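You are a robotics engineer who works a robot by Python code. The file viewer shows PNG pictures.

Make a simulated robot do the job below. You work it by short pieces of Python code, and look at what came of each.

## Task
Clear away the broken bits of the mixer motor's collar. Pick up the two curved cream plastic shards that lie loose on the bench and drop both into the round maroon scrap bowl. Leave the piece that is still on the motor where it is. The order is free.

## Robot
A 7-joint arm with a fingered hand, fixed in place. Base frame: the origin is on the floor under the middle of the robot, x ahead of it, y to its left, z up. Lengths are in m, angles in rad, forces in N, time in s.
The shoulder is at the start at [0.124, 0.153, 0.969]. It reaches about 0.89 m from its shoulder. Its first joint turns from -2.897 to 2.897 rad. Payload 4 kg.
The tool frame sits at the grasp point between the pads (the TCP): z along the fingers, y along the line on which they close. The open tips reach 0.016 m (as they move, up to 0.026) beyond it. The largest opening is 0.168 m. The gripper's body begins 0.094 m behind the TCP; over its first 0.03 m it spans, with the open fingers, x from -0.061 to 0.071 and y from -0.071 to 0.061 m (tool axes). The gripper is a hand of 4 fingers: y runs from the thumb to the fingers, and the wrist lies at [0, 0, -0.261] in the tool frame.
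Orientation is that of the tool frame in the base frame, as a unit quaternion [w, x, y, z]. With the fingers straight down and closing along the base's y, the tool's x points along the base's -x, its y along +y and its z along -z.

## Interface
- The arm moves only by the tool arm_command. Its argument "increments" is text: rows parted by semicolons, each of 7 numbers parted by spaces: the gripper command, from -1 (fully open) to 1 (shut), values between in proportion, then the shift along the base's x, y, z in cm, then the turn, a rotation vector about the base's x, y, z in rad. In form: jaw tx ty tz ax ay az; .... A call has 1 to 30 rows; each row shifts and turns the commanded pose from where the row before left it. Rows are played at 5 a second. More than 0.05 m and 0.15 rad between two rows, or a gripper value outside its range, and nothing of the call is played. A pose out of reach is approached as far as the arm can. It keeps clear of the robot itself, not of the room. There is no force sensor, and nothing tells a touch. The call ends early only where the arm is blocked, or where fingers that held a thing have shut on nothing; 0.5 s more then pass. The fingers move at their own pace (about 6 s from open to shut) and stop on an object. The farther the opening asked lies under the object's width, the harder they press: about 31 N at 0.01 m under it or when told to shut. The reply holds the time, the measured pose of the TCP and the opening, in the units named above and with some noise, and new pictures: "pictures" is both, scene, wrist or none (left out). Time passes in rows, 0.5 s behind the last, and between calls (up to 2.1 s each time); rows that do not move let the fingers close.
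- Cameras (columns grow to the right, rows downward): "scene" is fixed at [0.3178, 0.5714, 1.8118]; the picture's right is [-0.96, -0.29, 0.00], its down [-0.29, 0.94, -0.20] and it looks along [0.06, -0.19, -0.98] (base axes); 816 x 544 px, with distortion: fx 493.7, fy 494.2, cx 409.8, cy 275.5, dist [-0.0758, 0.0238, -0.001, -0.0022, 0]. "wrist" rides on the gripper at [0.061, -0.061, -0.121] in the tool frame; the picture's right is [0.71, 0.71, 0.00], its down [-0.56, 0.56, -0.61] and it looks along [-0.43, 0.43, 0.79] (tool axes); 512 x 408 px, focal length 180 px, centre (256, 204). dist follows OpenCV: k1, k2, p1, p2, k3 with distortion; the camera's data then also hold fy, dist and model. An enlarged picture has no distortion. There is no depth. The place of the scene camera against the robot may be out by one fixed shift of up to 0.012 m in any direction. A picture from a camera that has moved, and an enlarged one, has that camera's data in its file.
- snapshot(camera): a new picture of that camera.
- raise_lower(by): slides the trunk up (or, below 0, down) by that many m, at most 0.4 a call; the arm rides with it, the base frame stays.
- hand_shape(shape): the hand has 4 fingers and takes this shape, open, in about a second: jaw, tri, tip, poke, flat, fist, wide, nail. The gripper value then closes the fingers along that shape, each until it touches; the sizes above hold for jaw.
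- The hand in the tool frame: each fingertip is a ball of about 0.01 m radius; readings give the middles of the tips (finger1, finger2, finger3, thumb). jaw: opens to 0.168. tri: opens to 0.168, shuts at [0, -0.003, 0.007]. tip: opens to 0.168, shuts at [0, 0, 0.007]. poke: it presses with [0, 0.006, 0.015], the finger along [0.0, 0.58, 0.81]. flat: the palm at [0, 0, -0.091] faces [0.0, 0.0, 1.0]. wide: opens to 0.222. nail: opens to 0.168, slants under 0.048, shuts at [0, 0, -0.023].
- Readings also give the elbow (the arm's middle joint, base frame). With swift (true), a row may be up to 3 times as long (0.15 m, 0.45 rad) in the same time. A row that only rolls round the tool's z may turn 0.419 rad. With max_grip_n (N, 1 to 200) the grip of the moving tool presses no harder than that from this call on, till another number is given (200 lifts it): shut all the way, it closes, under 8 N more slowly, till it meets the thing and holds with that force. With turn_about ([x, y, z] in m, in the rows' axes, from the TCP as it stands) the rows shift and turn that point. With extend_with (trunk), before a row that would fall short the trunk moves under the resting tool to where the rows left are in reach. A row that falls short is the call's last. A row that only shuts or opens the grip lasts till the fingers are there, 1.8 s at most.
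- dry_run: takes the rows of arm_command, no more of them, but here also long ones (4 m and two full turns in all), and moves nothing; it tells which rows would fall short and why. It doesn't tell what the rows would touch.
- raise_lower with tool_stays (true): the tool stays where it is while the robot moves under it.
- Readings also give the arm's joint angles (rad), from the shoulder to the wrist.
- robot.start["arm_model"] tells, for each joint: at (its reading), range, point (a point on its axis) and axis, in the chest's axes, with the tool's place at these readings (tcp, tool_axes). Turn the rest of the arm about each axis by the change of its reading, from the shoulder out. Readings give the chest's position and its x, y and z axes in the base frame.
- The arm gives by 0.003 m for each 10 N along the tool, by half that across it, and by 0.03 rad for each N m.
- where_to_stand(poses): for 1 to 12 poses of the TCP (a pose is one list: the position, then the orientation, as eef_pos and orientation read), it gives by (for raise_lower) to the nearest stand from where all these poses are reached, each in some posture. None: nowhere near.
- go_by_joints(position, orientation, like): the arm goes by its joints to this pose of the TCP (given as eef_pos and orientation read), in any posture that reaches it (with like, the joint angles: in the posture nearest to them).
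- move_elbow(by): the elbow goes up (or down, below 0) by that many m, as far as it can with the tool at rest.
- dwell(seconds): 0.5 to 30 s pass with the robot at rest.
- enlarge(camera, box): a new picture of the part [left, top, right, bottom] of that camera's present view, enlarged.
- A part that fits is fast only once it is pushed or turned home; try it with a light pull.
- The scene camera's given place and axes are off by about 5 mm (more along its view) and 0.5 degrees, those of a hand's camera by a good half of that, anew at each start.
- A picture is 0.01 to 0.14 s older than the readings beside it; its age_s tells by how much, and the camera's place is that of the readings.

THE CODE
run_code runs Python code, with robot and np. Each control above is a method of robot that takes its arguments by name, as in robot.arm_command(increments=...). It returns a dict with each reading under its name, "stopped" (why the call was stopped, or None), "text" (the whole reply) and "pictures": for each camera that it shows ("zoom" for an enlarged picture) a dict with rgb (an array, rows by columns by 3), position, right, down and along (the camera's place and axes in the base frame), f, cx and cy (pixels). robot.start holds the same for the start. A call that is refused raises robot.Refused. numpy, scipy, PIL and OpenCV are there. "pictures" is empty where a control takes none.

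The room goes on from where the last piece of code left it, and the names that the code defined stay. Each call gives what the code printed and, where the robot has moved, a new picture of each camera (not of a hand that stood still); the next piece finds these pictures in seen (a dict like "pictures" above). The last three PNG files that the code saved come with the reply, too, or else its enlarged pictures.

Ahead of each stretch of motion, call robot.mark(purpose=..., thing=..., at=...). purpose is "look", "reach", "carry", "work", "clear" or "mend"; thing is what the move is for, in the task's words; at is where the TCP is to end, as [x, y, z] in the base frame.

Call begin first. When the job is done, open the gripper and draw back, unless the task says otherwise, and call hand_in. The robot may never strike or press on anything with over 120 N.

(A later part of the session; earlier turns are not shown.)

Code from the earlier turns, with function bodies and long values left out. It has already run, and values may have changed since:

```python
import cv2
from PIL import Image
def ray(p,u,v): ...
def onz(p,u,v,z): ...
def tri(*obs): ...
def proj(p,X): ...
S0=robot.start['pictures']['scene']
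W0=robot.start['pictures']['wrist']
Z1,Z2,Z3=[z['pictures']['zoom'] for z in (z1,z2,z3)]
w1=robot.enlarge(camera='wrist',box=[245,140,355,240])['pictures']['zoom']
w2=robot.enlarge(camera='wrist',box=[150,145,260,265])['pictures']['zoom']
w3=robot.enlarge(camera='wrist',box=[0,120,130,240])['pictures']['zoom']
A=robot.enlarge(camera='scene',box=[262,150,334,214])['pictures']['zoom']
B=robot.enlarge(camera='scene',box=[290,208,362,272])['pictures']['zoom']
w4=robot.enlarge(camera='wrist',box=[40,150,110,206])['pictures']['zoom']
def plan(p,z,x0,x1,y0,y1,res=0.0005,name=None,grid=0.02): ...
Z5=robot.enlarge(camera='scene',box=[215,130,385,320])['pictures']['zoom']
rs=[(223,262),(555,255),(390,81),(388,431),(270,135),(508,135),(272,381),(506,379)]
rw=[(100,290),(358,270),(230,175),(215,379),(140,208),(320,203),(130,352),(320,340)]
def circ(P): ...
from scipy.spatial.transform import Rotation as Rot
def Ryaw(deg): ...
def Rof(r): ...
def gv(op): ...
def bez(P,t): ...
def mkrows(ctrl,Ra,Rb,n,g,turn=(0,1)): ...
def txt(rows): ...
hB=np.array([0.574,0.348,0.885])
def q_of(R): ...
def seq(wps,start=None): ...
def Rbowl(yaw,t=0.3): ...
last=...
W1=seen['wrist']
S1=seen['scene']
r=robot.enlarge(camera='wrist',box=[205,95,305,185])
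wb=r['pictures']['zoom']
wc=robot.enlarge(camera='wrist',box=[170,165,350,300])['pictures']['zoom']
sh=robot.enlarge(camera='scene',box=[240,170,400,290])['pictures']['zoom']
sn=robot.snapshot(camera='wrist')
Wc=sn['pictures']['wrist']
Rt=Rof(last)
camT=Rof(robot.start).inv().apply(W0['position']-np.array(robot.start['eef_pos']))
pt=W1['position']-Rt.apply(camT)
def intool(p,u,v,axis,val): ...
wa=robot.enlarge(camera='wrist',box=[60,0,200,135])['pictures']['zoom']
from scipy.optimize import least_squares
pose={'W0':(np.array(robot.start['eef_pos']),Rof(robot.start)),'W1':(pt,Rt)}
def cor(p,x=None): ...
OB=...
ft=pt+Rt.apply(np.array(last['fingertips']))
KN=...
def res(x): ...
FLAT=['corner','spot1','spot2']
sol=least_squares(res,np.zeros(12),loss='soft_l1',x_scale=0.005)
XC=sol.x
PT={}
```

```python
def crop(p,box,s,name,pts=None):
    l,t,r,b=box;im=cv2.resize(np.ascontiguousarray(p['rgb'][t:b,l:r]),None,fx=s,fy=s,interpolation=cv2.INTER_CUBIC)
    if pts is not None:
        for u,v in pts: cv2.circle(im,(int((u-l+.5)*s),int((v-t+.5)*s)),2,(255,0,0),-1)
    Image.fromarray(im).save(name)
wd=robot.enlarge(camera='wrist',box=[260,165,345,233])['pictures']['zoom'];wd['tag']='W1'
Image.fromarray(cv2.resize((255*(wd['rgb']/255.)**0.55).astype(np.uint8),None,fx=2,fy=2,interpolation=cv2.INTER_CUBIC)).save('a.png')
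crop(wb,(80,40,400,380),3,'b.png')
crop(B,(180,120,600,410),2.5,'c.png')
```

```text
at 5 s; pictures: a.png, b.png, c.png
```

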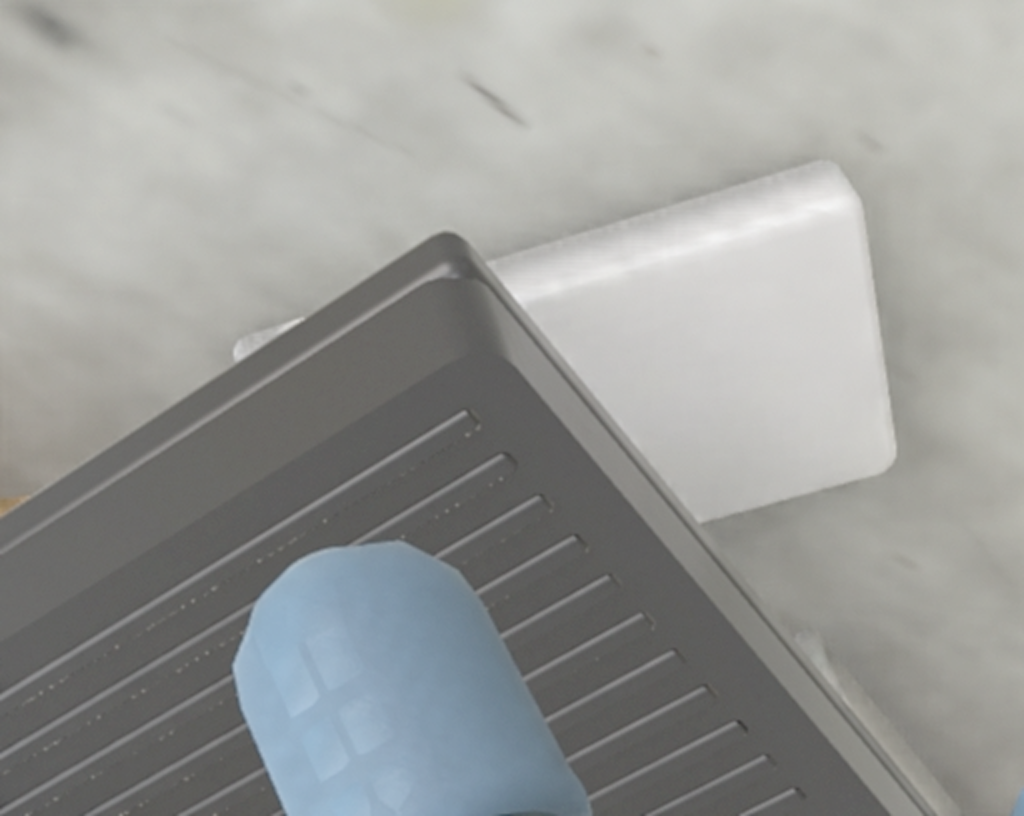

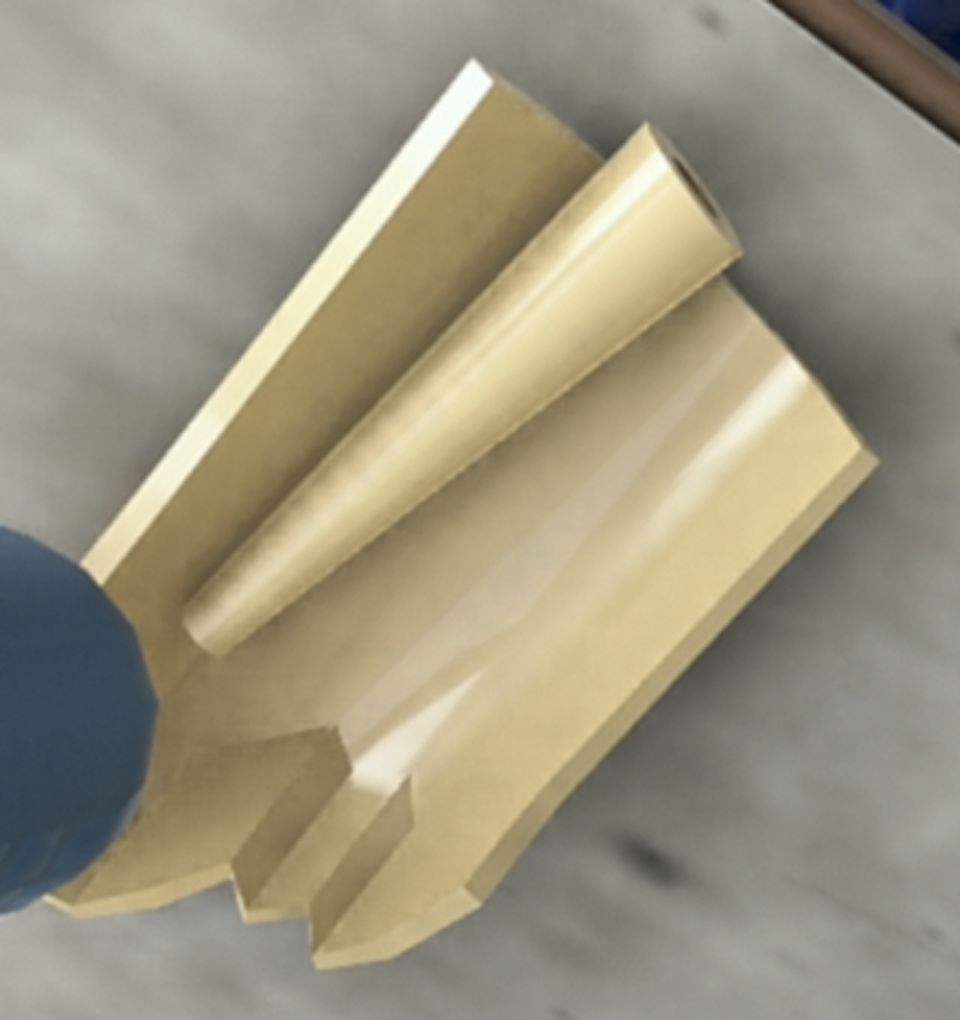

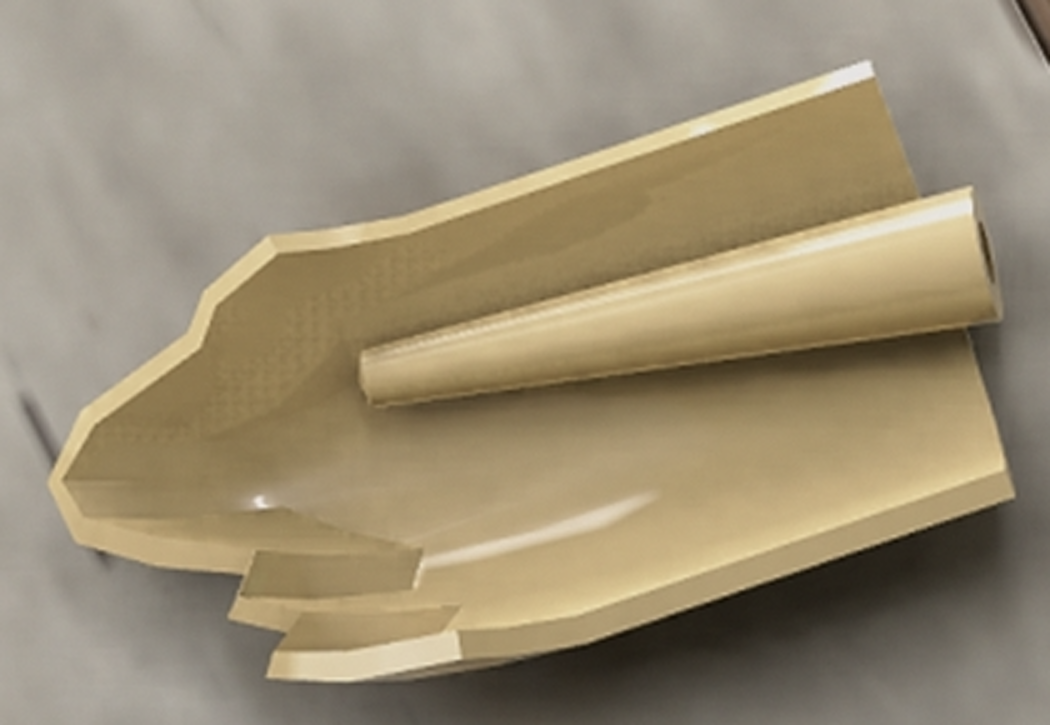

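```python
cB,cwb,cwd,csh=cor(B),cor(wb),cor(wd),cor(sh)
fb=lambda u,v:(cwb,80+u/3-.5,40+v/3-.5)
fc=lambda u,v:(cB,180+u/2.5-.5,120+v/2.5-.5)
def lineplane(ob,p,a,b):
    o,d=ray(*ob);o2,d1=ray(p,*a);_,d2=ray(p,*b);n=np.cross(d1,d2);return o+d*((o2-o)@n)/(d@n)
for n,a,b in [('c1o',(871,60),(474,58)),('c1i',(877,77),(493,78)),('c2o',(1015,497),(879,462)),('c2i',(1004,469),(862,444)),('kink',(592,643),(560,808)),('t3o',(460,659),(481,905)),('t3i',(457,631),(467,888)),('tip',(50,483),(45,897)),('tip2',(76,541),(73,917))]:
    print(n,tri(fc(*a),fb(*b)))
for a in [(700,117),(560,165),(410,215)]:
    print('near edge',lineplane(fc(*a),cwb,fb(474,58)[1:],fb(82,562)[1:]))
print('groove end',tri((cB,508,510),(cwd,236,209)))
bc=tri((cB,522,483),(cwd,242,177));print('top corner',bc)
print('top edge',lineplane((cB,400,501),cwd,(230,180),(0,320)),lineplane((cB,200,540),cwd,(230,180),(0,320)))
print('lower corner',tri((cB,542,497),(cwd,236,124)))
```

```text
c1o (array([0.5702, 0.3005, 0.7621]), [0.0003171771324580849, 0.0003171771324579771])
c1i (array([0.5689, 0.3023, 0.7629]), [0.00033310771571832035, 0.0003331077157183663])
c2o (array([0.5398, 0.342 , 0.7663]), [0.00018731508954068527, 0.00018731508954089167])
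c2i (array([0.5414, 0.3397, 0.7674]), [1.1979516728920568e-06, 1.1979516729790213e-06])
kink (array([0.5766, 0.3698, 0.7679]), [0.0005730969698016164, 0.0005730969698016344])
t3o (array([0.587 , 0.3764, 0.7736]), [2.310555334134507e-05, 2.3105553341446265e-05])
t3i (array([0.588 , 0.3738, 0.7744]), [0.00011210830468043868, 0.00011210830468050438])
tip (array([0.6349, 0.3696, 0.7658]), [0.0009044746454101497, 0.0009044746454099647])
tip2 (array([0.6325, 0.3739, 0.7625]), [0.0003073714698985443, 0.00030737146989870965])
near edge [0.5851 0.3115 0.7619]
near edge [0.5975 0.3207 0.7616]
near edge [0.6108 0.3304 0.7617]
groove end (array([0.5307, 0.4053, 0.8222]), [9.207526260876376e-05, 9.207526260880004e-05])
top corner (array([0.5292, 0.3978, 0.8219]), [0.0005092931962622408, 0.0005092931962621573])
top edge [0.5566 0.4109 0.8221] [0.6    0.4341 0.8215]
lower corner (array([0.5271, 0.3965, 0.804 ]), [0.0005683057930814219, 0.0005683057930811665])
at 5 s; pictures: none, as the robot has not moved
```

```python
RB=Rbowl(36.5,np.radians(8))
gB=np.array([0.5869,0.3388,0.7741])
robot.mark(purpose='reach',thing='curved cream plastic shard lying on the bench',at=gB.tolist())
preB=gB+[0,0,0.022]
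rows,P=mkrows([hB,[0.586,0.339,0.85],preB],Ryaw(33),RB,8,gv(0.068),turn=(0,0.7))
last=robot.arm_command(increments=txt(rows),max_grip_n=10);print(last['text'])
```

```text
clock: 7.1
eef_pos: [0.5876, 0.3395, 0.7975]
orientation: [-0.022, -0.312, 0.948, 0.066]
finger_gap: 0.0664
shape: tip
fingertips: [[0.1244, 0.0, -0.0138], [0.0, 0.0425, 0.0073], [-0.1247, -0.0002, -0.0136], [-0.0005, -0.0441, 0.0063]]
joint angles: [-0.421, -0.091, 0.826, 1.398, -0.23, 0.923, -1.51]
elbow: [0.4013, 0.1726, 1.2022]
joints allow a turn about the tool's z of: [4.538, -1.571]
trunk travel left (down, up): [-0.533, 0.057]
chest position: [0.0006, 0.0003, 1.0484]
chest axes: [[1.0, 0.0, -0.0001], [0.0, 1.0, -0.0002], [0.0001, 0.0002, 1.0]]
at 7 s; pictures: scene, wrist
```

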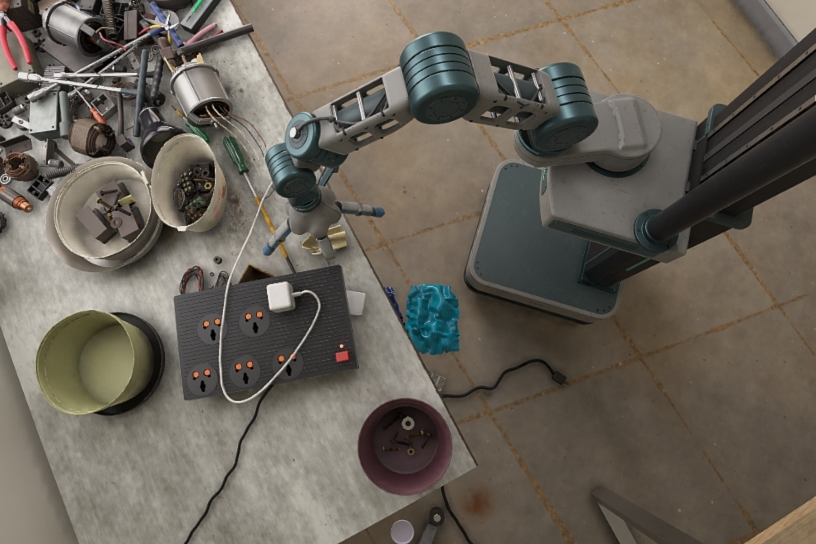

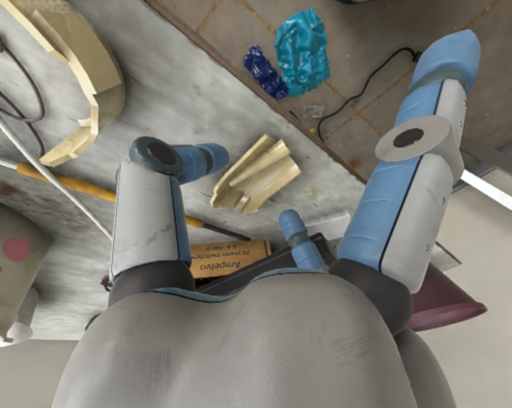

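```python
W2=seen['wrist'];W2['tag']='W2'
def tcp_from(p):
    Rc0=np.stack([W0['right'],W0['down'],W0['along']],1);Rc=np.stack([p['right'],p['down'],p['along']],1)
    R=Rot.from_matrix(Rc@Rc0.T)*Rof(robot.start);return p['position']-R.apply(camT),R
pose['W2']=tcp_from(W2);print(pose['W2'][0],(pose['W2'][1]*RB.inv()).as_rotvec())
we=robot.enlarge(camera='wrist',box=[195,125,335,250])['pictures']['zoom'];we['tag']='W2'
wf=robot.enlarge(camera='wrist',box=[0,0,180,175])['pictures']['zoom'];wf['tag']='W2'
names=['c1','c2','t1','t2','t3','spot1','spot2','boss']
uv=proj(cor(we),np.array([PT[n] for n in names]));print(dict(zip(names,np.round(uv,1).tolist())))
crop(we,(0,0,512,408),2,'a.png',uv)
names=['tipA','tipB','Cp1','Cp2','Cp3']
uv=proj(cor(wf),np.array([PT[n] for n in names]));print(dict(zip(names,np.round(uv,1).tolist())))
crop(wf,(0,0,512,408),2,'b.png',uv)
```

```text
[0.5858 0.3394 0.7969] [-0.0023 -0.0005 -0.0023]
{'c1': [253.9, 25.3], 'c2': [374.8, 151.0], 't1': [177.5, 288.3], 't2': [154.2, 274.4], 't3': [234.6, 278.0], 'spot1': [276.6, 241.0], 'spot2': [411.7, 218.7], 'boss': [309.2, 44.4]}
{'tipA': [-269.1, -173.3], 'tipB': [87.6, 375.8], 'Cp1': [67.7, 16.7], 'Cp2': [208.2, 221.1], 'Cp3': [275.8, 193.9]}
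at 7 s; pictures: a.png, b.png
```

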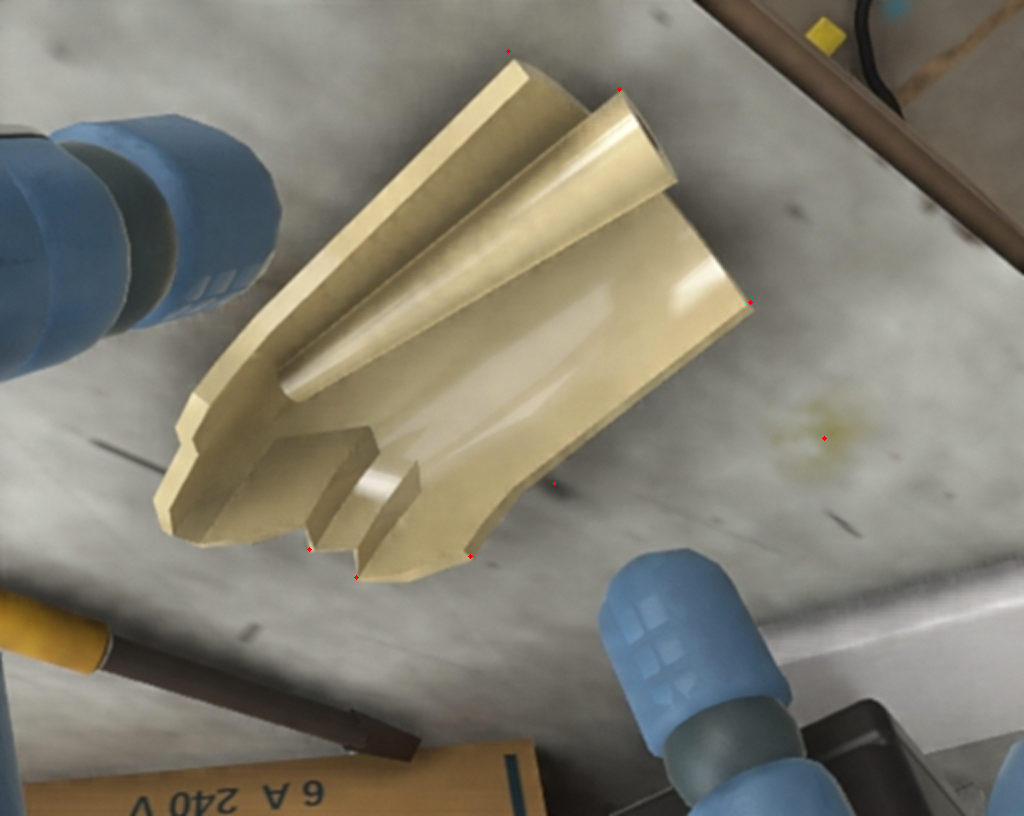

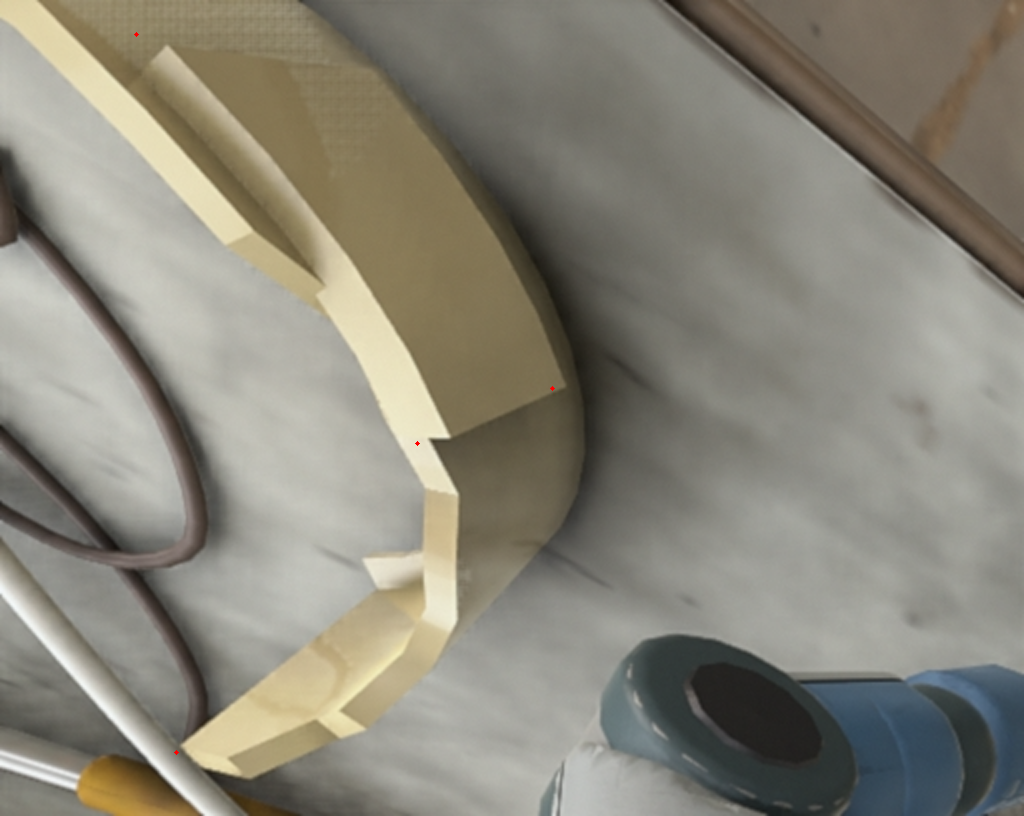

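```python
for n,(u,v) in {'c1':(513,59),'c2':(752,309),'t1':(358,580),'t2':(311,550),'t3':(473,558),'spot1':(556,488),'boss':(621,91)}.items(): OB[n].append((we,u/2-.5,v/2-.5))
OB['sleeve'].append((we,105/2,648/2))
OB['scr']=[(wd,247,50),(we,422,262),(wb,464,355)]
OB['spot3']=[(wb,80+710/3,40+18/3),(we,330,8)]
for n,(u,v) in {'tipB':(183,750),'Cp1':(167,45),'Cp2':(450,437),'Cp3':(566,386)}.items(): OB[n].append((wf,u/2-.5,v/2-.5))
for n in('wireend','box','board'): OB.pop(n)
FLAT=['corner','spot1','spot2']
sol=least_squares(res,XC,loss='soft_l1',x_scale=0.005);XC=sol.x;print(XC,sol.cost)
for n,ob in OB.items():
    PT[n],e=tri(*[(cor(p),u,v) for p,u,v in ob]);print(n,PT[n],np.round(e,4))
```

```text
[ 0.0068 -0.0009 -0.0005 -0.0029 -0.0032 -0.0043  0.001  -0.0008 -0.0003
 -0.0033 -0.0011  0.0028] 13.703280634275092
corner [0.1431 0.7056 0.753 ] [0.0001 0.0001]
nut [0.2806 0.7166 0.7601] [0.0001 0.0001]
bolt [0.3354 0.7274 0.7634] [0.0002 0.0002]
red [0.8011 0.167  0.752 ] [0. 0.]
black [0.7961 0.1915 0.7525] [0. 0.]
wh1 [0.7949 0.2121 0.7524] [0.0003 0.0003]
wh2 [0.787  0.2403 0.7525] [0.0002 0.0005 0.0006]
tipA [0.6858 0.1993 0.7931] [0.0004 0.0003 0.0004]
tipB [0.7072 0.2761 0.8018] [0.0003 0.0002 0.0003 0.0002]
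Cp1 [0.6557 0.2218 0.7991] [0.0002 0.0003 0.0004 0.0007]
Cp2 [0.6546 0.2503 0.7995] [0.0003 0.0012 0.0012]
Cp3 [0.6537 0.2507 0.7722] [0.0001 0.0006 0.0006]
lamp [0.4745 0.5546 0.824 ] [0.0004 0.0004]
c1 [0.5699 0.3015 0.7639] [0.0001 0.0003 0.0002]
c2 [0.5395 0.3431 0.768 ] [0.0001 0.0003 0.0002]
boss [0.5558 0.3106 0.7597] [0.     0.0001 0.0001]
bossend [0.6104 0.3483 0.7605] [0.0002 0.0002]
t1 [0.6068 0.3836 0.7695] [0.0001 0.0002 0.0001]
t2 [0.6136 0.3781 0.766 ] [0. 0. 0.]
t3 [0.5867 0.3771 0.7754] [0.     0.0002 0.0001]
sleeve [0.6608 0.4038 0.7565] [0.0005 0.0005 0.001 ]
spot1 [0.5697 0.3881 0.7505] [0.0001 0.0004 0.0003]
spot2 [0.5206 0.3864 0.7525] [0.0004 0.0004]
scr [0.5143 0.4106 0.7518] [0.0002 0.0003 0.0001]
spot3 [0.5487 0.3042 0.7536] [0.0001 0.0001]
at 7 s; pictures: none, as the robot has not moved
```

```python
g=gv(0.068)
rows=[[g,0,0,-0.7,0,0,0],[g,0,0,-0.7,0,0,0],[g,0,0,-0.5,0,0,0],[g,0,0,-0.22,0,0,0],[1,0,0,0,0,0,0]]
last=robot.arm_command(increments=txt(rows),max_grip_n=10);print(last['text'])
zz=robot.enlarge(camera='wrist',box=[185,115,335,250])
```

```text
clock: 9.7
eef_pos: [0.5868, 0.3383, 0.7762]
orientation: [-0.022, -0.312, 0.948, 0.066]
finger_gap: 0.0479
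shape: tip
fingertips: [[0.1127, 0.0007, -0.004], [0.0, 0.0336, 0.0069], [-0.114, -0.0001, -0.004], [-0.0001, -0.0309, 0.0055]]
joint angles: [-0.419, -0.096, 0.874, 1.398, -0.216, 0.878, -1.525]
elbow: [0.4093, 0.1783, 1.1895]
joints allow a turn about the tool's z of: [4.712, -1.571]
trunk travel left (down, up): [-0.533, 0.057]
chest position: [0.0006, 0.0003, 1.0484]
chest axes: [[1.0, 0.0, -0.0001], [0.0, 1.0, -0.0002], [0.0001, 0.0002, 1.0]]
at 10 s; pictures: scene, wrist, 035_zoom.png
```

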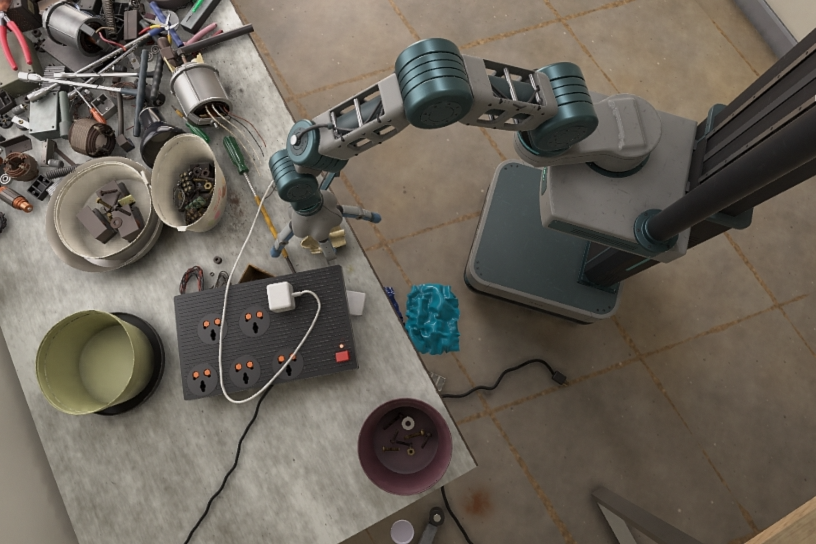

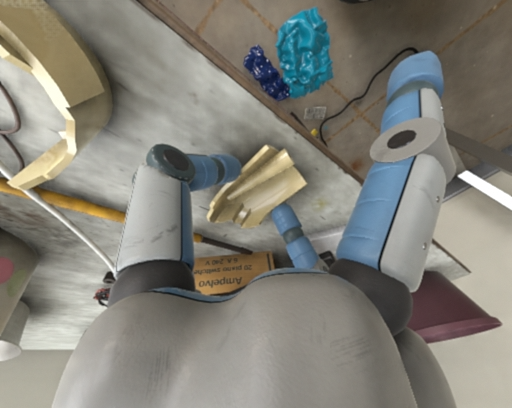

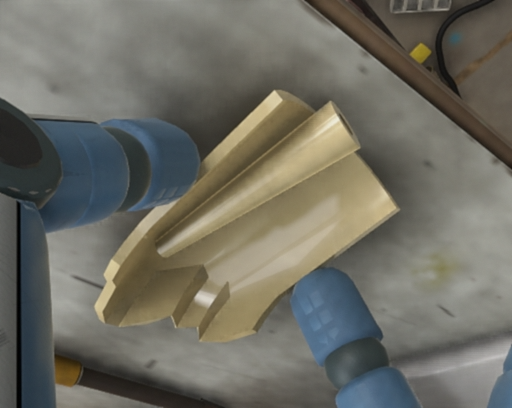

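```python
cZ3,cw1=cor(Z3),cor(w1)
for z in (0.835,0.84,0.845,0.85):
    print(z,circ([onz(cZ3,*q,z) for q in rs]),circ([onz(cw1,*q,z) for q in rw]))
print('floor',circ([onz(cZ3,*q,0.756) for q in [(277,232),(508,232),(392,352),(392,112)]]))
robot.mark(purpose='carry',thing='curved cream plastic shard, to the maroon scrap bowl',at=[0.295,0.70,0.84])
p=np.array(last['eef_pos'])
rows,P=mkrows([p,p+[0,0,0.07]],RB,RB,6,1)
last=robot.arm_command(increments=txt(rows));print(last['text'])
zz=robot.enlarge(camera='wrist',box=[185,115,335,250])
```

```text
0.835 (array([0.2976, 0.6997]), np.float64(0.08966190229275763), np.float64(0.00021954769507762396)) (array([0.3019, 0.7061]), np.float64(0.09195619141339542), np.float64(0.001910459488874475))
0.84 (array([0.2978, 0.699 ]), np.float64(0.08920271841172148), np.float64(0.00021842332943157428)) (array([0.2999, 0.7022]), np.float64(0.09079936560461363), np.float64(0.0018864255569619195))
0.845 (array([0.2979, 0.6983]), np.float64(0.08874353453068393), np.float64(0.0002172989637854996)) (array([0.2978, 0.6982]), np.float64(0.08964253979582962), np.float64(0.001862391625049402))
0.85 (array([0.298 , 0.6977]), np.float64(0.08828435064964653), np.float64(0.0002161745981394471)) (array([0.2958, 0.6943]), np.float64(0.08848571398704677), np.float64(0.0018383576931368503))
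floor (array([0.297 , 0.6975]), np.float64(0.06727815704662346), np.float64(0.0002633432860810923))
clock: 11.3
eef_pos: [0.5871, 0.3398, 0.8462]
orientation: [-0.021, -0.311, 0.948, 0.066]
finger_gap: 0.0479
shape: tip
fingertips: [[0.0973, 0.0001, 0.0054], [0.0, 0.0336, 0.0069], [-0.0972, 0.0001, 0.0058], [-0.0001, -0.0309, 0.0055]]
joint angles: [-0.464, -0.028, 0.737, 1.374, -0.271, 1.035, -1.48]
elbow: [0.3863, 0.1727, 1.2204]
joints allow a turn about the tool's z of: [4.538, -1.571]
trunk travel left (down, up): [-0.533, 0.057]
chest position: [0.0005, 0.0002, 1.0486]
chest axes: [[1.0, 0.0, 0.0], [0.0, 1.0, -0.0001], [0.0, 0.0001, 1.0]]
at 11 s; pictures: scene, wrist, 038_zoom.png
```

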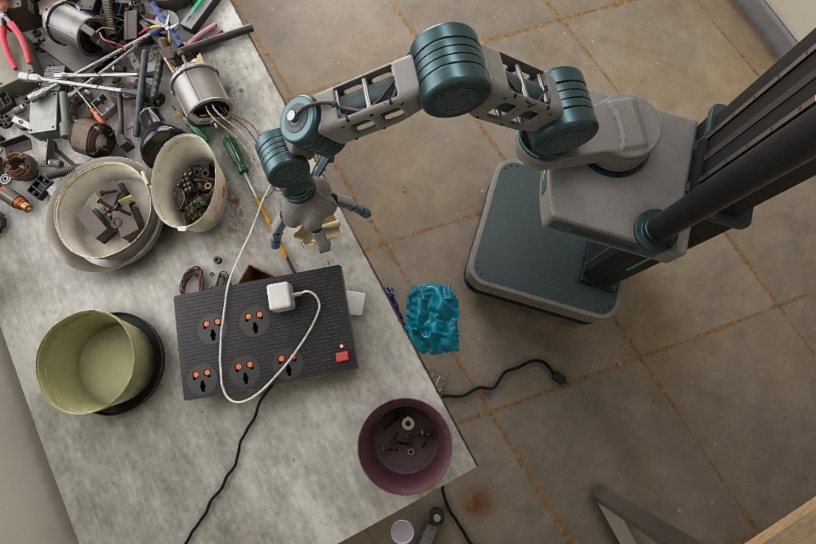

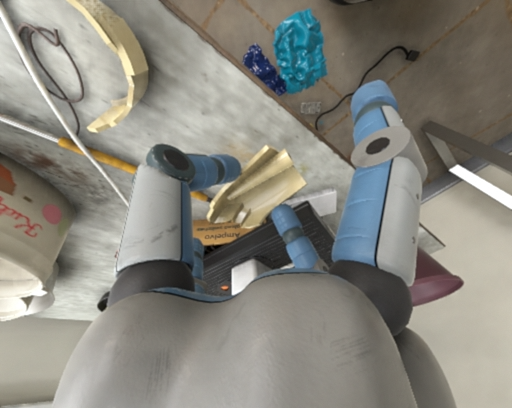

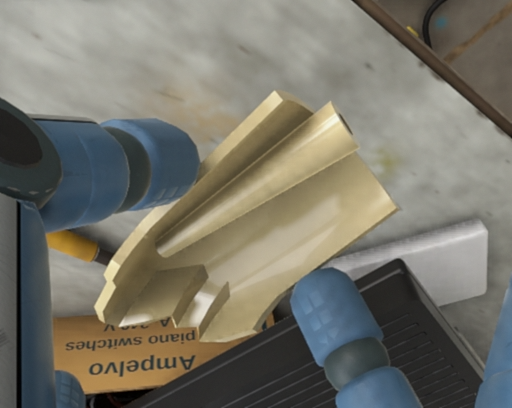

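```python
W3=seen['wrist'];W3['tag']='W3';pose['W3']=tcp_from(W3)
wg=robot.enlarge(camera='wrist',box=[0,0,175,150])['pictures']['zoom'];wg['tag']='W3'
p=pose['W3'][0]
for tl in (0.22,0.26,0.3):
    RD=Rbowl(0,tl);oB=np.array([0.295,0.70,0.885])
    rows,P=mkrows([p,p+[0,0,0.12],[0.35,0.63,0.96],oB],RB,RD,20,1,turn=(0.1,0.9))
    t=robot.dry_run(increments=txt(rows+[[1,0,0,-4.3,0,0,0]]))['text'];print(tl,t,np.linalg.norm(np.diff(P,axis=0),axis=1).max())
    if t.startswith('every row'):
        last=robot.arm_command(increments=txt(rows));print(last['text']);break
```

```text
0.22 every row is in reach
fingertips at the last pose, as now bent (base frame): [[0.199, 0.701, 0.836], [0.296, 0.734, 0.842], [0.393, 0.701, 0.837], [0.296, 0.671, 0.829]] 0.04007634048629746
clock: 13.6
eef_pos: [0.4882, 0.4645, 0.9349]
orientation: [-0.013, -0.199, 0.976, 0.082]
finger_gap: 0.0242
shape: tip
fingertips: [[0.1237, -0.0004, -0.0114], [0.0005, 0.0219, 0.0069], [-0.1238, -0.0003, -0.0122], [0.0002, -0.022, 0.0069]]
joint angles: [-0.674, -0.063, 0.562, 1.347, -0.38, 1.145, -0.885]
elbow: [0.3155, 0.217, 1.2498]
joints allow a turn about the tool's z of: [3.84, -3.142]
trunk travel left (down, up): [-0.533, 0.057]
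chest position: [0.0009, -0.0, 1.0486]
chest axes: [[1.0, -0.0001, -0.0004], [0.0001, 1.0, 0.0001], [0.0004, -0.0001, 1.0]]
stopped in row 9: the held thing left the tool; the commanded pose is now the measured one
at 14 s; pictures: scene, wrist, 040_zoom.png
```

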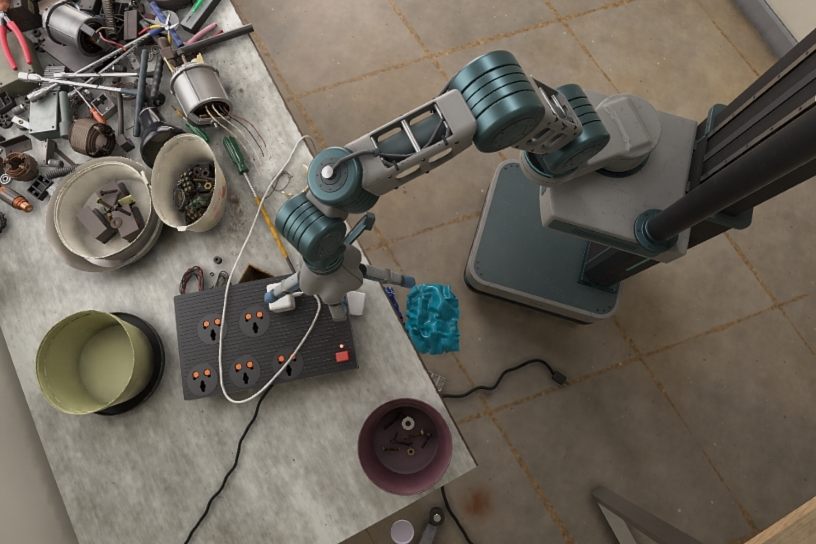

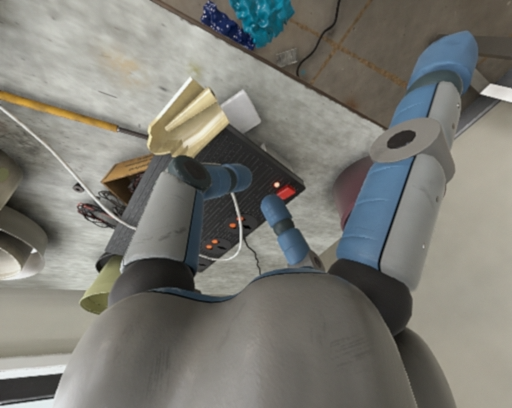

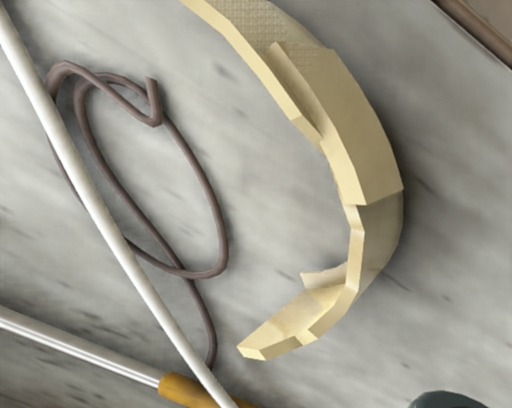

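```python
W4=seen['wrist'];W4['tag']='W4';pose['W4']=tcp_from(W4);print(pose['W4'][0])
sn=robot.snapshot(camera='wrist')['pictures']['wrist']
Image.fromarray(cv2.resize(sn['rgb'],None,fx=2,fy=2,interpolation=cv2.INTER_CUBIC)).save('a.png')
wh=robot.enlarge(camera='wrist',box=[125,65,260,173])['pictures']['zoom'];wh['tag']='W4'
crop(wh,(0,0,512,408),2,'b.png')
s4=robot.enlarge(camera='scene',box=[255,200,405,340])['pictures']['zoom'];s4['tag']='S'
Image.fromarray(s4['rgb']).save('c.png')
```

```text
[0.4862 0.4647 0.9346]
at 14 s; pictures: a.png, b.png, c.png
```

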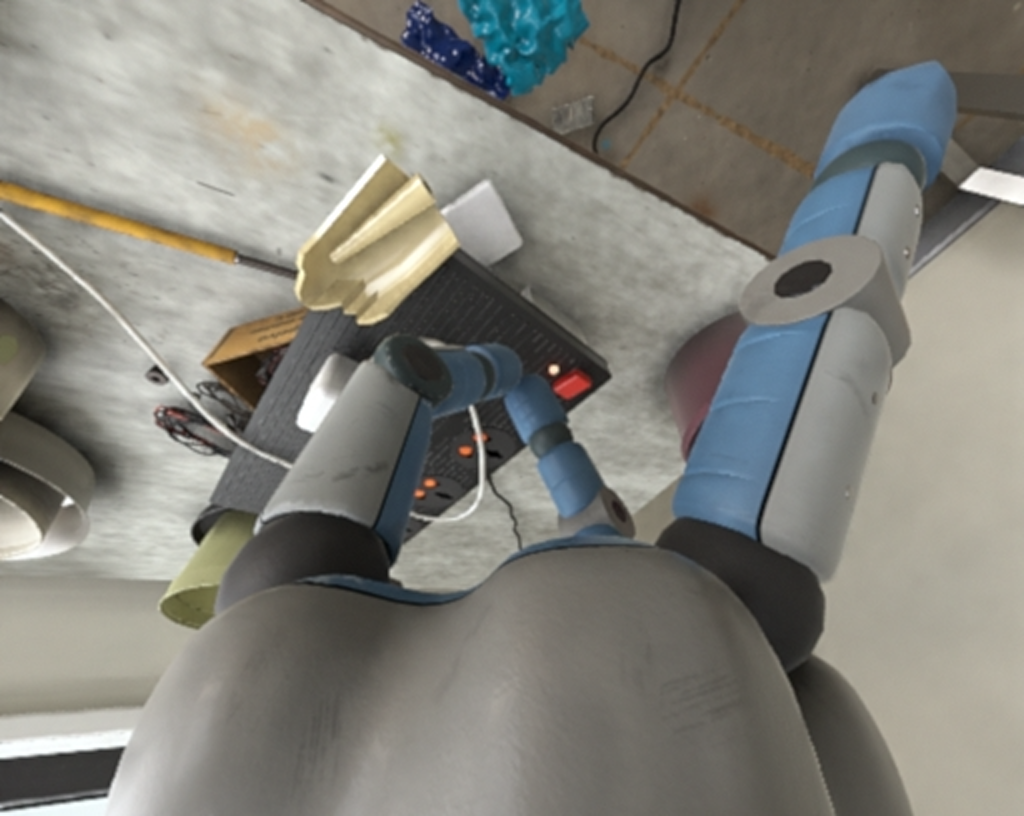

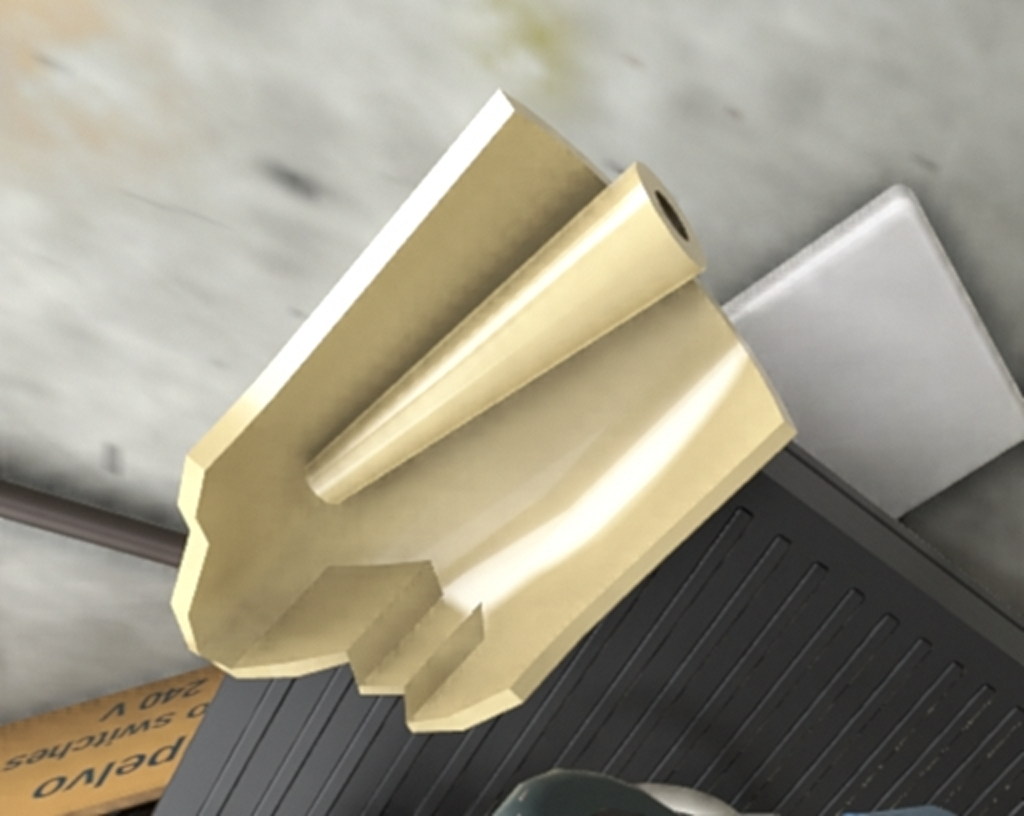

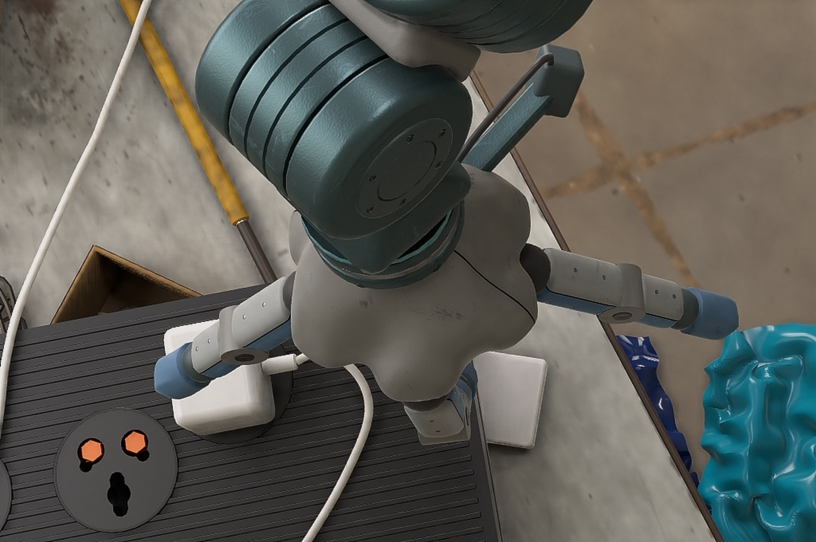

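```python
for n,(a,b,c) in {'tip':((50,483),None,(155,500)),'n1':((272,235),None,(193,394)),'n2':((203,292),None,(177,430)),'notch':((423,549),(337,727),(371,427))}.items():
    ob=[(cor(B),*fc(*a)[1:]),(cor(we),c[0]/2-.5,c[1]/2-.5)]
    if b: ob.append((cor(wb),*fb(*b)[1:]))
    PT[n],e=tri(*ob);print(n,PT[n],e)
MC=np.array([0.5836,0.3438,0.7665])
def fit(obs,x0=np.zeros(6)):
    def f(x):
        R=Rot.from_rotvec(x[3:]);out=[]
        for p,d in obs:
            X=R.apply(np.array([PT[n] for n in d])-MC)+MC+x[:3]
            out.append((proj(p,X)-np.array(list(d.values()))).ravel())
        return np.concatenate(out)
    s=least_squares(f,x0,loss='soft_l1');R=Rot.from_rotvec(s.x[3:])
    print('fit',s.x,'deg',np.degrees(s.x[3:]),'rms',np.sqrt(np.mean(s.fun**2)))
    return lambda X:R.apply(np.array(X)-MC)+MC+s.x[:3]
d={k:(u/2-.5,v/2-.5) for k,(u,v) in {'c1':(501,89),'c2':(796,433),'t1':(411,732),'t2':(360,694),'t3':(523,703),'boss':(638,162),'bossend':(317,486),'n1':(187,456),'n2':(180,504),'tip':(171,603),'notch':(432,561)}.items()}
T=fit([(cor(wh),d)],np.array([0,0.06,0.07,0,0,0]))
for n in d: print(n,T(PT[n]))
print('centre',T(MC))
print('groove ends',[onz(cor(wh),u/2,v/2,0.8235) for u,v in [(748,512),(785,540),(821,566)]])
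print('board edge',[onz(cor(wh),u/2,v/2,0.8235) for u,v in [(222,680),(155,815)]])
print('scr',onz(cor(wh),735/2,112/2,0.752),'spot1',onz(cor(wh),292/2,180/2,0.752),PT['spot1'])
print('top edge scene',[onz(cor(B),u,v,0.8235) for u,v in [(522,483),(400,501),(200,540)]])
```

```text
tip [0.6386 0.3682 0.7576] [0.000293828441653515, 0.0002938284416535905]
n1 [0.6218 0.3388 0.7702] [6.666383602686473e-06, 6.666383602854975e-06]
n2 [0.627  0.3462 0.7682] [0.00026471471847946124, 0.0002647147184794613]
notch [0.5999 0.363  0.7548] [7.938913656750696e-05, 0.00023600390012063087, 0.0002600599147640382]
fit [-0.049   0.0747  0.0745  0.0057  0.0047 -0.3412] deg [  0.3271   0.2705 -19.5491] rms 2.6702521989998402
c1 [0.5075 0.3833 0.8382]
c2 [0.4928 0.4325 0.8427]
t1 [0.5698 0.4482 0.844 ]
t2 [0.5744 0.4408 0.8405]
t3 [0.5487 0.4488 0.85  ]
boss [0.4973 0.3966 0.8341]
bossend [0.5613 0.4138 0.8348]
n1 [0.569  0.4009 0.8445]
n2 [0.5763 0.4063 0.8425]
tip [0.5945 0.4231 0.8318]
notch [0.5564 0.4312 0.8292]
centre [0.5346 0.4185 0.841 ]
groove ends [array([0.5087, 0.4469, 0.8235]), array([0.5055, 0.4535, 0.8235]), array([0.5021, 0.46  , 0.8235])]
board edge [array([0.6025, 0.4362, 0.8235]), array([0.6321, 0.4523, 0.8235])]
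scr [0.4918 0.4095 0.752 ] spot1 [0.5683 0.3886 0.752 ] [0.5697 0.3881 0.7505]
top edge scene [array([0.5299, 0.3986, 0.8235]), array([0.5569, 0.4114, 0.8235]), array([0.6002, 0.4346, 0.8235])]
at 14 s; pictures: none, as the robot has not moved
```

```python
wz=zz['pictures']['zoom'];wz['tag']='W3'
d={'c1':(275,90),'c2':(399,210),'t1':(199,341),'t2':(175,327),'t3':(257,332),'boss':(331,101),'bossend':(161,251),'n1':(111,259),'tip':(95,307),'notch':(205,264)}
T3=fit([(cor(wz),d)],np.array([0,0.0,0.07,0,0,0]))
p3,R3=pose['W3']
for n in d: print(n,R3.inv().apply(T3(PT[n])-p3))
tips=p3+R3.apply([[0.0, 0.0336, 0.0069],[-0.0001, -0.0309, 0.0055]])
pts=[]
for c in tips:
    o=cor(wz)['position'];dd=(c-o)/np.linalg.norm(c-o);e1=np.cross(dd,[1,0,0]);e1/=np.linalg.norm(e1);e2=np.cross(dd,e1)
    pts+=[c]+[c+0.01*(np.cos(a)*e1+np.sin(a)*e2) for a in np.linspace(0,6.28,24)]
crop(wz,(0,0,512,408),2,'a.png',proj(cor(wz),np.array(pts+[T3(PT[n]) for n in d])))
```

```text
fit [ 0.0017 -0.0026  0.072  -0.0273 -0.0072  0.0141] deg [-1.5621 -0.4124  0.81  ] rms 1.106228932766168
c1 [ 0.0349 -0.0252  0.0061]
c2 [0.0356 0.0263 0.0104]
t1 [-0.0427  0.0205  0.0089]
t2 [-0.0451  0.0116  0.011 ]
t3 [-0.0227  0.0278  0.0039]
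boss [ 0.0412 -0.0105  0.0128]
bossend [-0.0251 -0.0114  0.0125]
n1 [-0.0291 -0.024   0.0006]
tip [-0.0596 -0.012   0.0158]
notch [-0.025   0.0055  0.0211]
at 14 s; pictures: a.png
```

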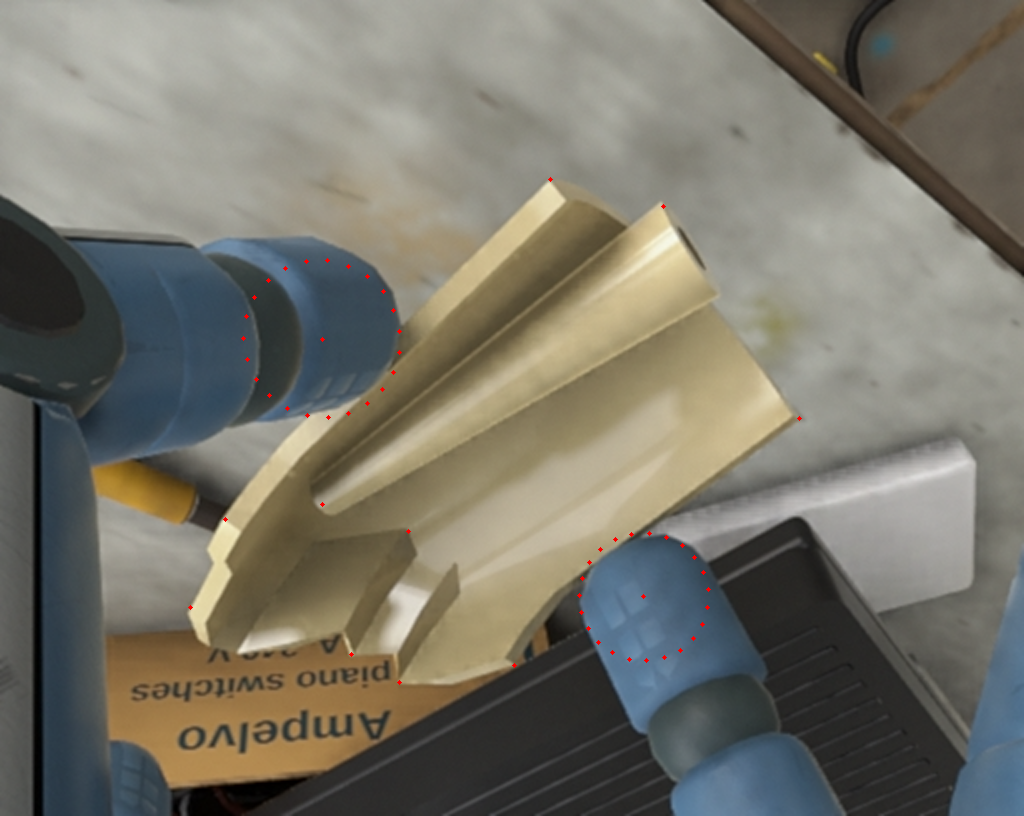

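```python
cs4,cwc=cor(s4),cor(wc)
print('plug end',tri((cs4,296,363),(cwc,289,268)))
print('plug base',tri((cs4,264,367),(cwc,265,279)))
cZ5=cor(Z5)
Image.fromarray(Z5['rgb']).save('a.png')
for z in (0.83,0.845):
    print(z,[onz(cs4,u,v,z) for u,v in [(325,355),(350,368),(366,400),(355,450)]])
print('charger top corner',[onz(cwc,222,293,z) for z in (0.855,0.865,0.875)],[onz(cs4,166,330,z) for z in (0.855,0.865,0.875)],'base',onz(cwc,227,231,0.826))
im=plan(cZ5,0.84,0.40,0.70,0.32,0.56,0.0003)
def pp(X): return (int((X[0]-0.40)/0.0003),int((0.56-X[1])/0.0003))
cv2.polylines(im,[np.array([pp(T(PT[n])) for n in ['c1','n1','n2','tip','t2','t1','t3','c2']])],True,(255,0,0),2)
c=(T(PT['c1'])+T(PT['c2']))/2+0.037*np.array([np.cos(0.297),np.sin(0.297),0]);print(c)
for a in [(0,0.044),(0,-0.044),(0.125,0),(0.097,0),(-0.125,0),(-0.097,0)]:
    cv2.circle(im,pp(c+Ryaw(17).apply([*a,0])),35,(0,0,255),2)
Image.fromarray(im).save('b.png')
```

```text
plug end (array([0.5799, 0.4806, 0.8467]), [0.0004142471397504919, 0.0004142471397506871])
plug base (array([0.5943, 0.4873, 0.8468]), [0.0010497957944655772, 0.0010497957944657157])
0.83 [array([0.5716, 0.4707, 0.83  ]), array([0.5568, 0.4734, 0.83  ]), array([0.5433, 0.487 , 0.83  ]), array([0.5403, 0.5134, 0.83  ])]
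0.845 [array([0.5678, 0.4722, 0.845 ]), array([0.5532, 0.4749, 0.845 ]), array([0.5399, 0.4882, 0.845 ]), array([0.537 , 0.5143, 0.845 ])]
charger top corner [array([0.6149, 0.4823, 0.855 ]), array([0.6111, 0.4678, 0.865 ]), array([0.6072, 0.4533, 0.875 ])] [array([0.6476, 0.4845, 0.855 ]), array([0.6442, 0.4854, 0.865 ]), array([0.6408, 0.4863, 0.875 ])] base [0.61   0.4695 0.826 ]
[0.5356 0.4187 0.8405]
at 14 s; pictures: a.png, b.png
```

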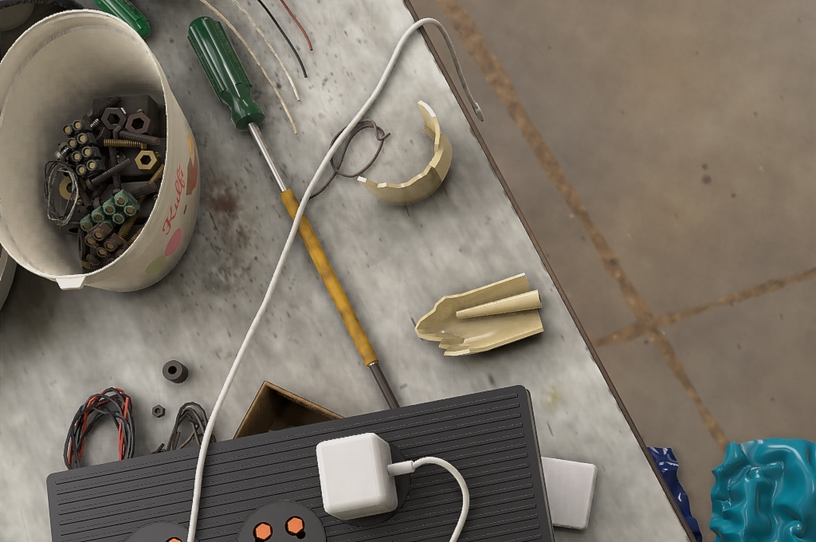

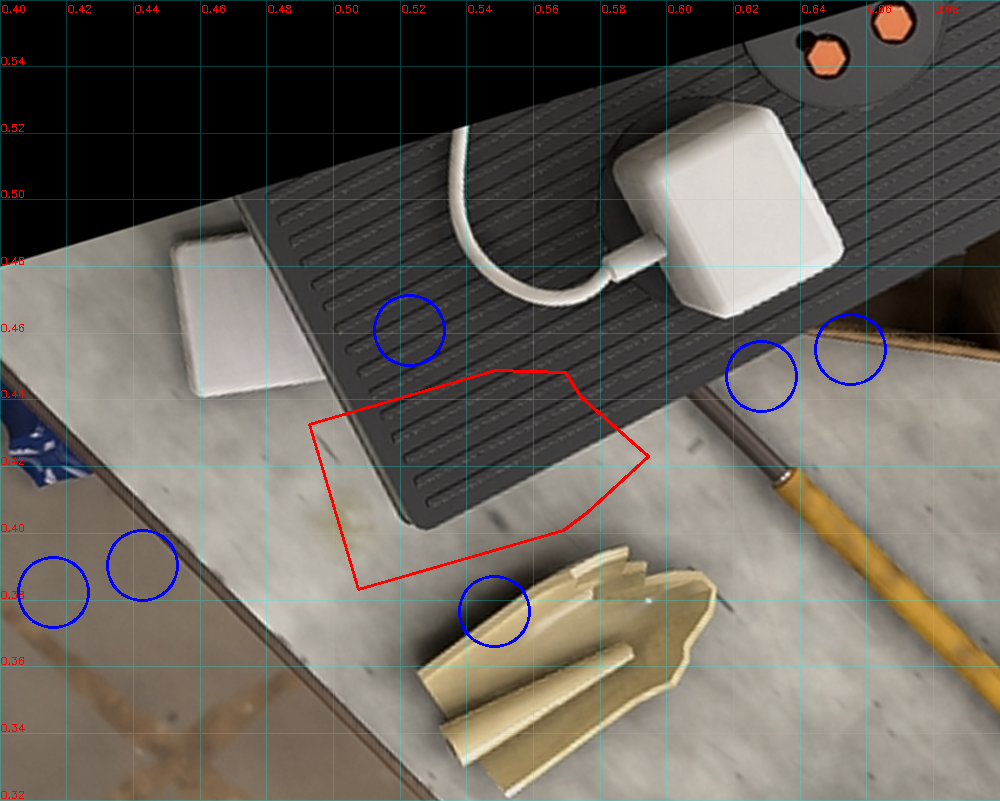

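```python
yh=np.array([-np.sin(np.radians(17)),np.cos(np.radians(17)),0])
RB2=Rot.from_rotvec(-np.radians(3)*yh)*Rbowl(17,np.radians(4))
M=np.array([0.5356,0.4187,0.832])+0.001*yh
gB2=M-RB2.apply([0,0,0.007]);print(gB2)
robot.mark(purpose='mend',thing='curved cream plastic shard that slipped onto the socket board',at=gB2.tolist())
p,R=pose['W4']
pre=gB2+[0,0,0.032]
rows,P=mkrows([p,[pre[0],pre[1],0.93],pre],R,RB2,12,gv(0.070))
last=robot.arm_command(increments=txt(rows));print(last['text'])
```

```text
[0.5351 0.4191 0.839 ]
clock: 17.2
eef_pos: [0.5352, 0.4203, 0.8705]
orientation: [0.018, -0.151, 0.988, 0.038]
finger_gap: 0.0708
shape: tip
fingertips: [[0.1243, -0.0006, -0.0134], [0.0004, 0.0444, 0.007], [-0.1246, -0.0002, -0.0131], [0.001, -0.0452, 0.0062]]
joint angles: [-0.628, -0.091, 0.628, 1.454, -0.082, 0.984, -1.086]
elbow: [0.3329, 0.2208, 1.2421]
joints allow a turn about the tool's z of: [4.189, -1.92]
trunk travel left (down, up): [-0.533, 0.057]
chest position: [0.0005, 0.0003, 1.0486]
chest axes: [[1.0, 0.0, 0.0], [0.0, 1.0, -0.0001], [0.0, 0.0001, 1.0]]
at 17 s; pictures: scene, wrist
```

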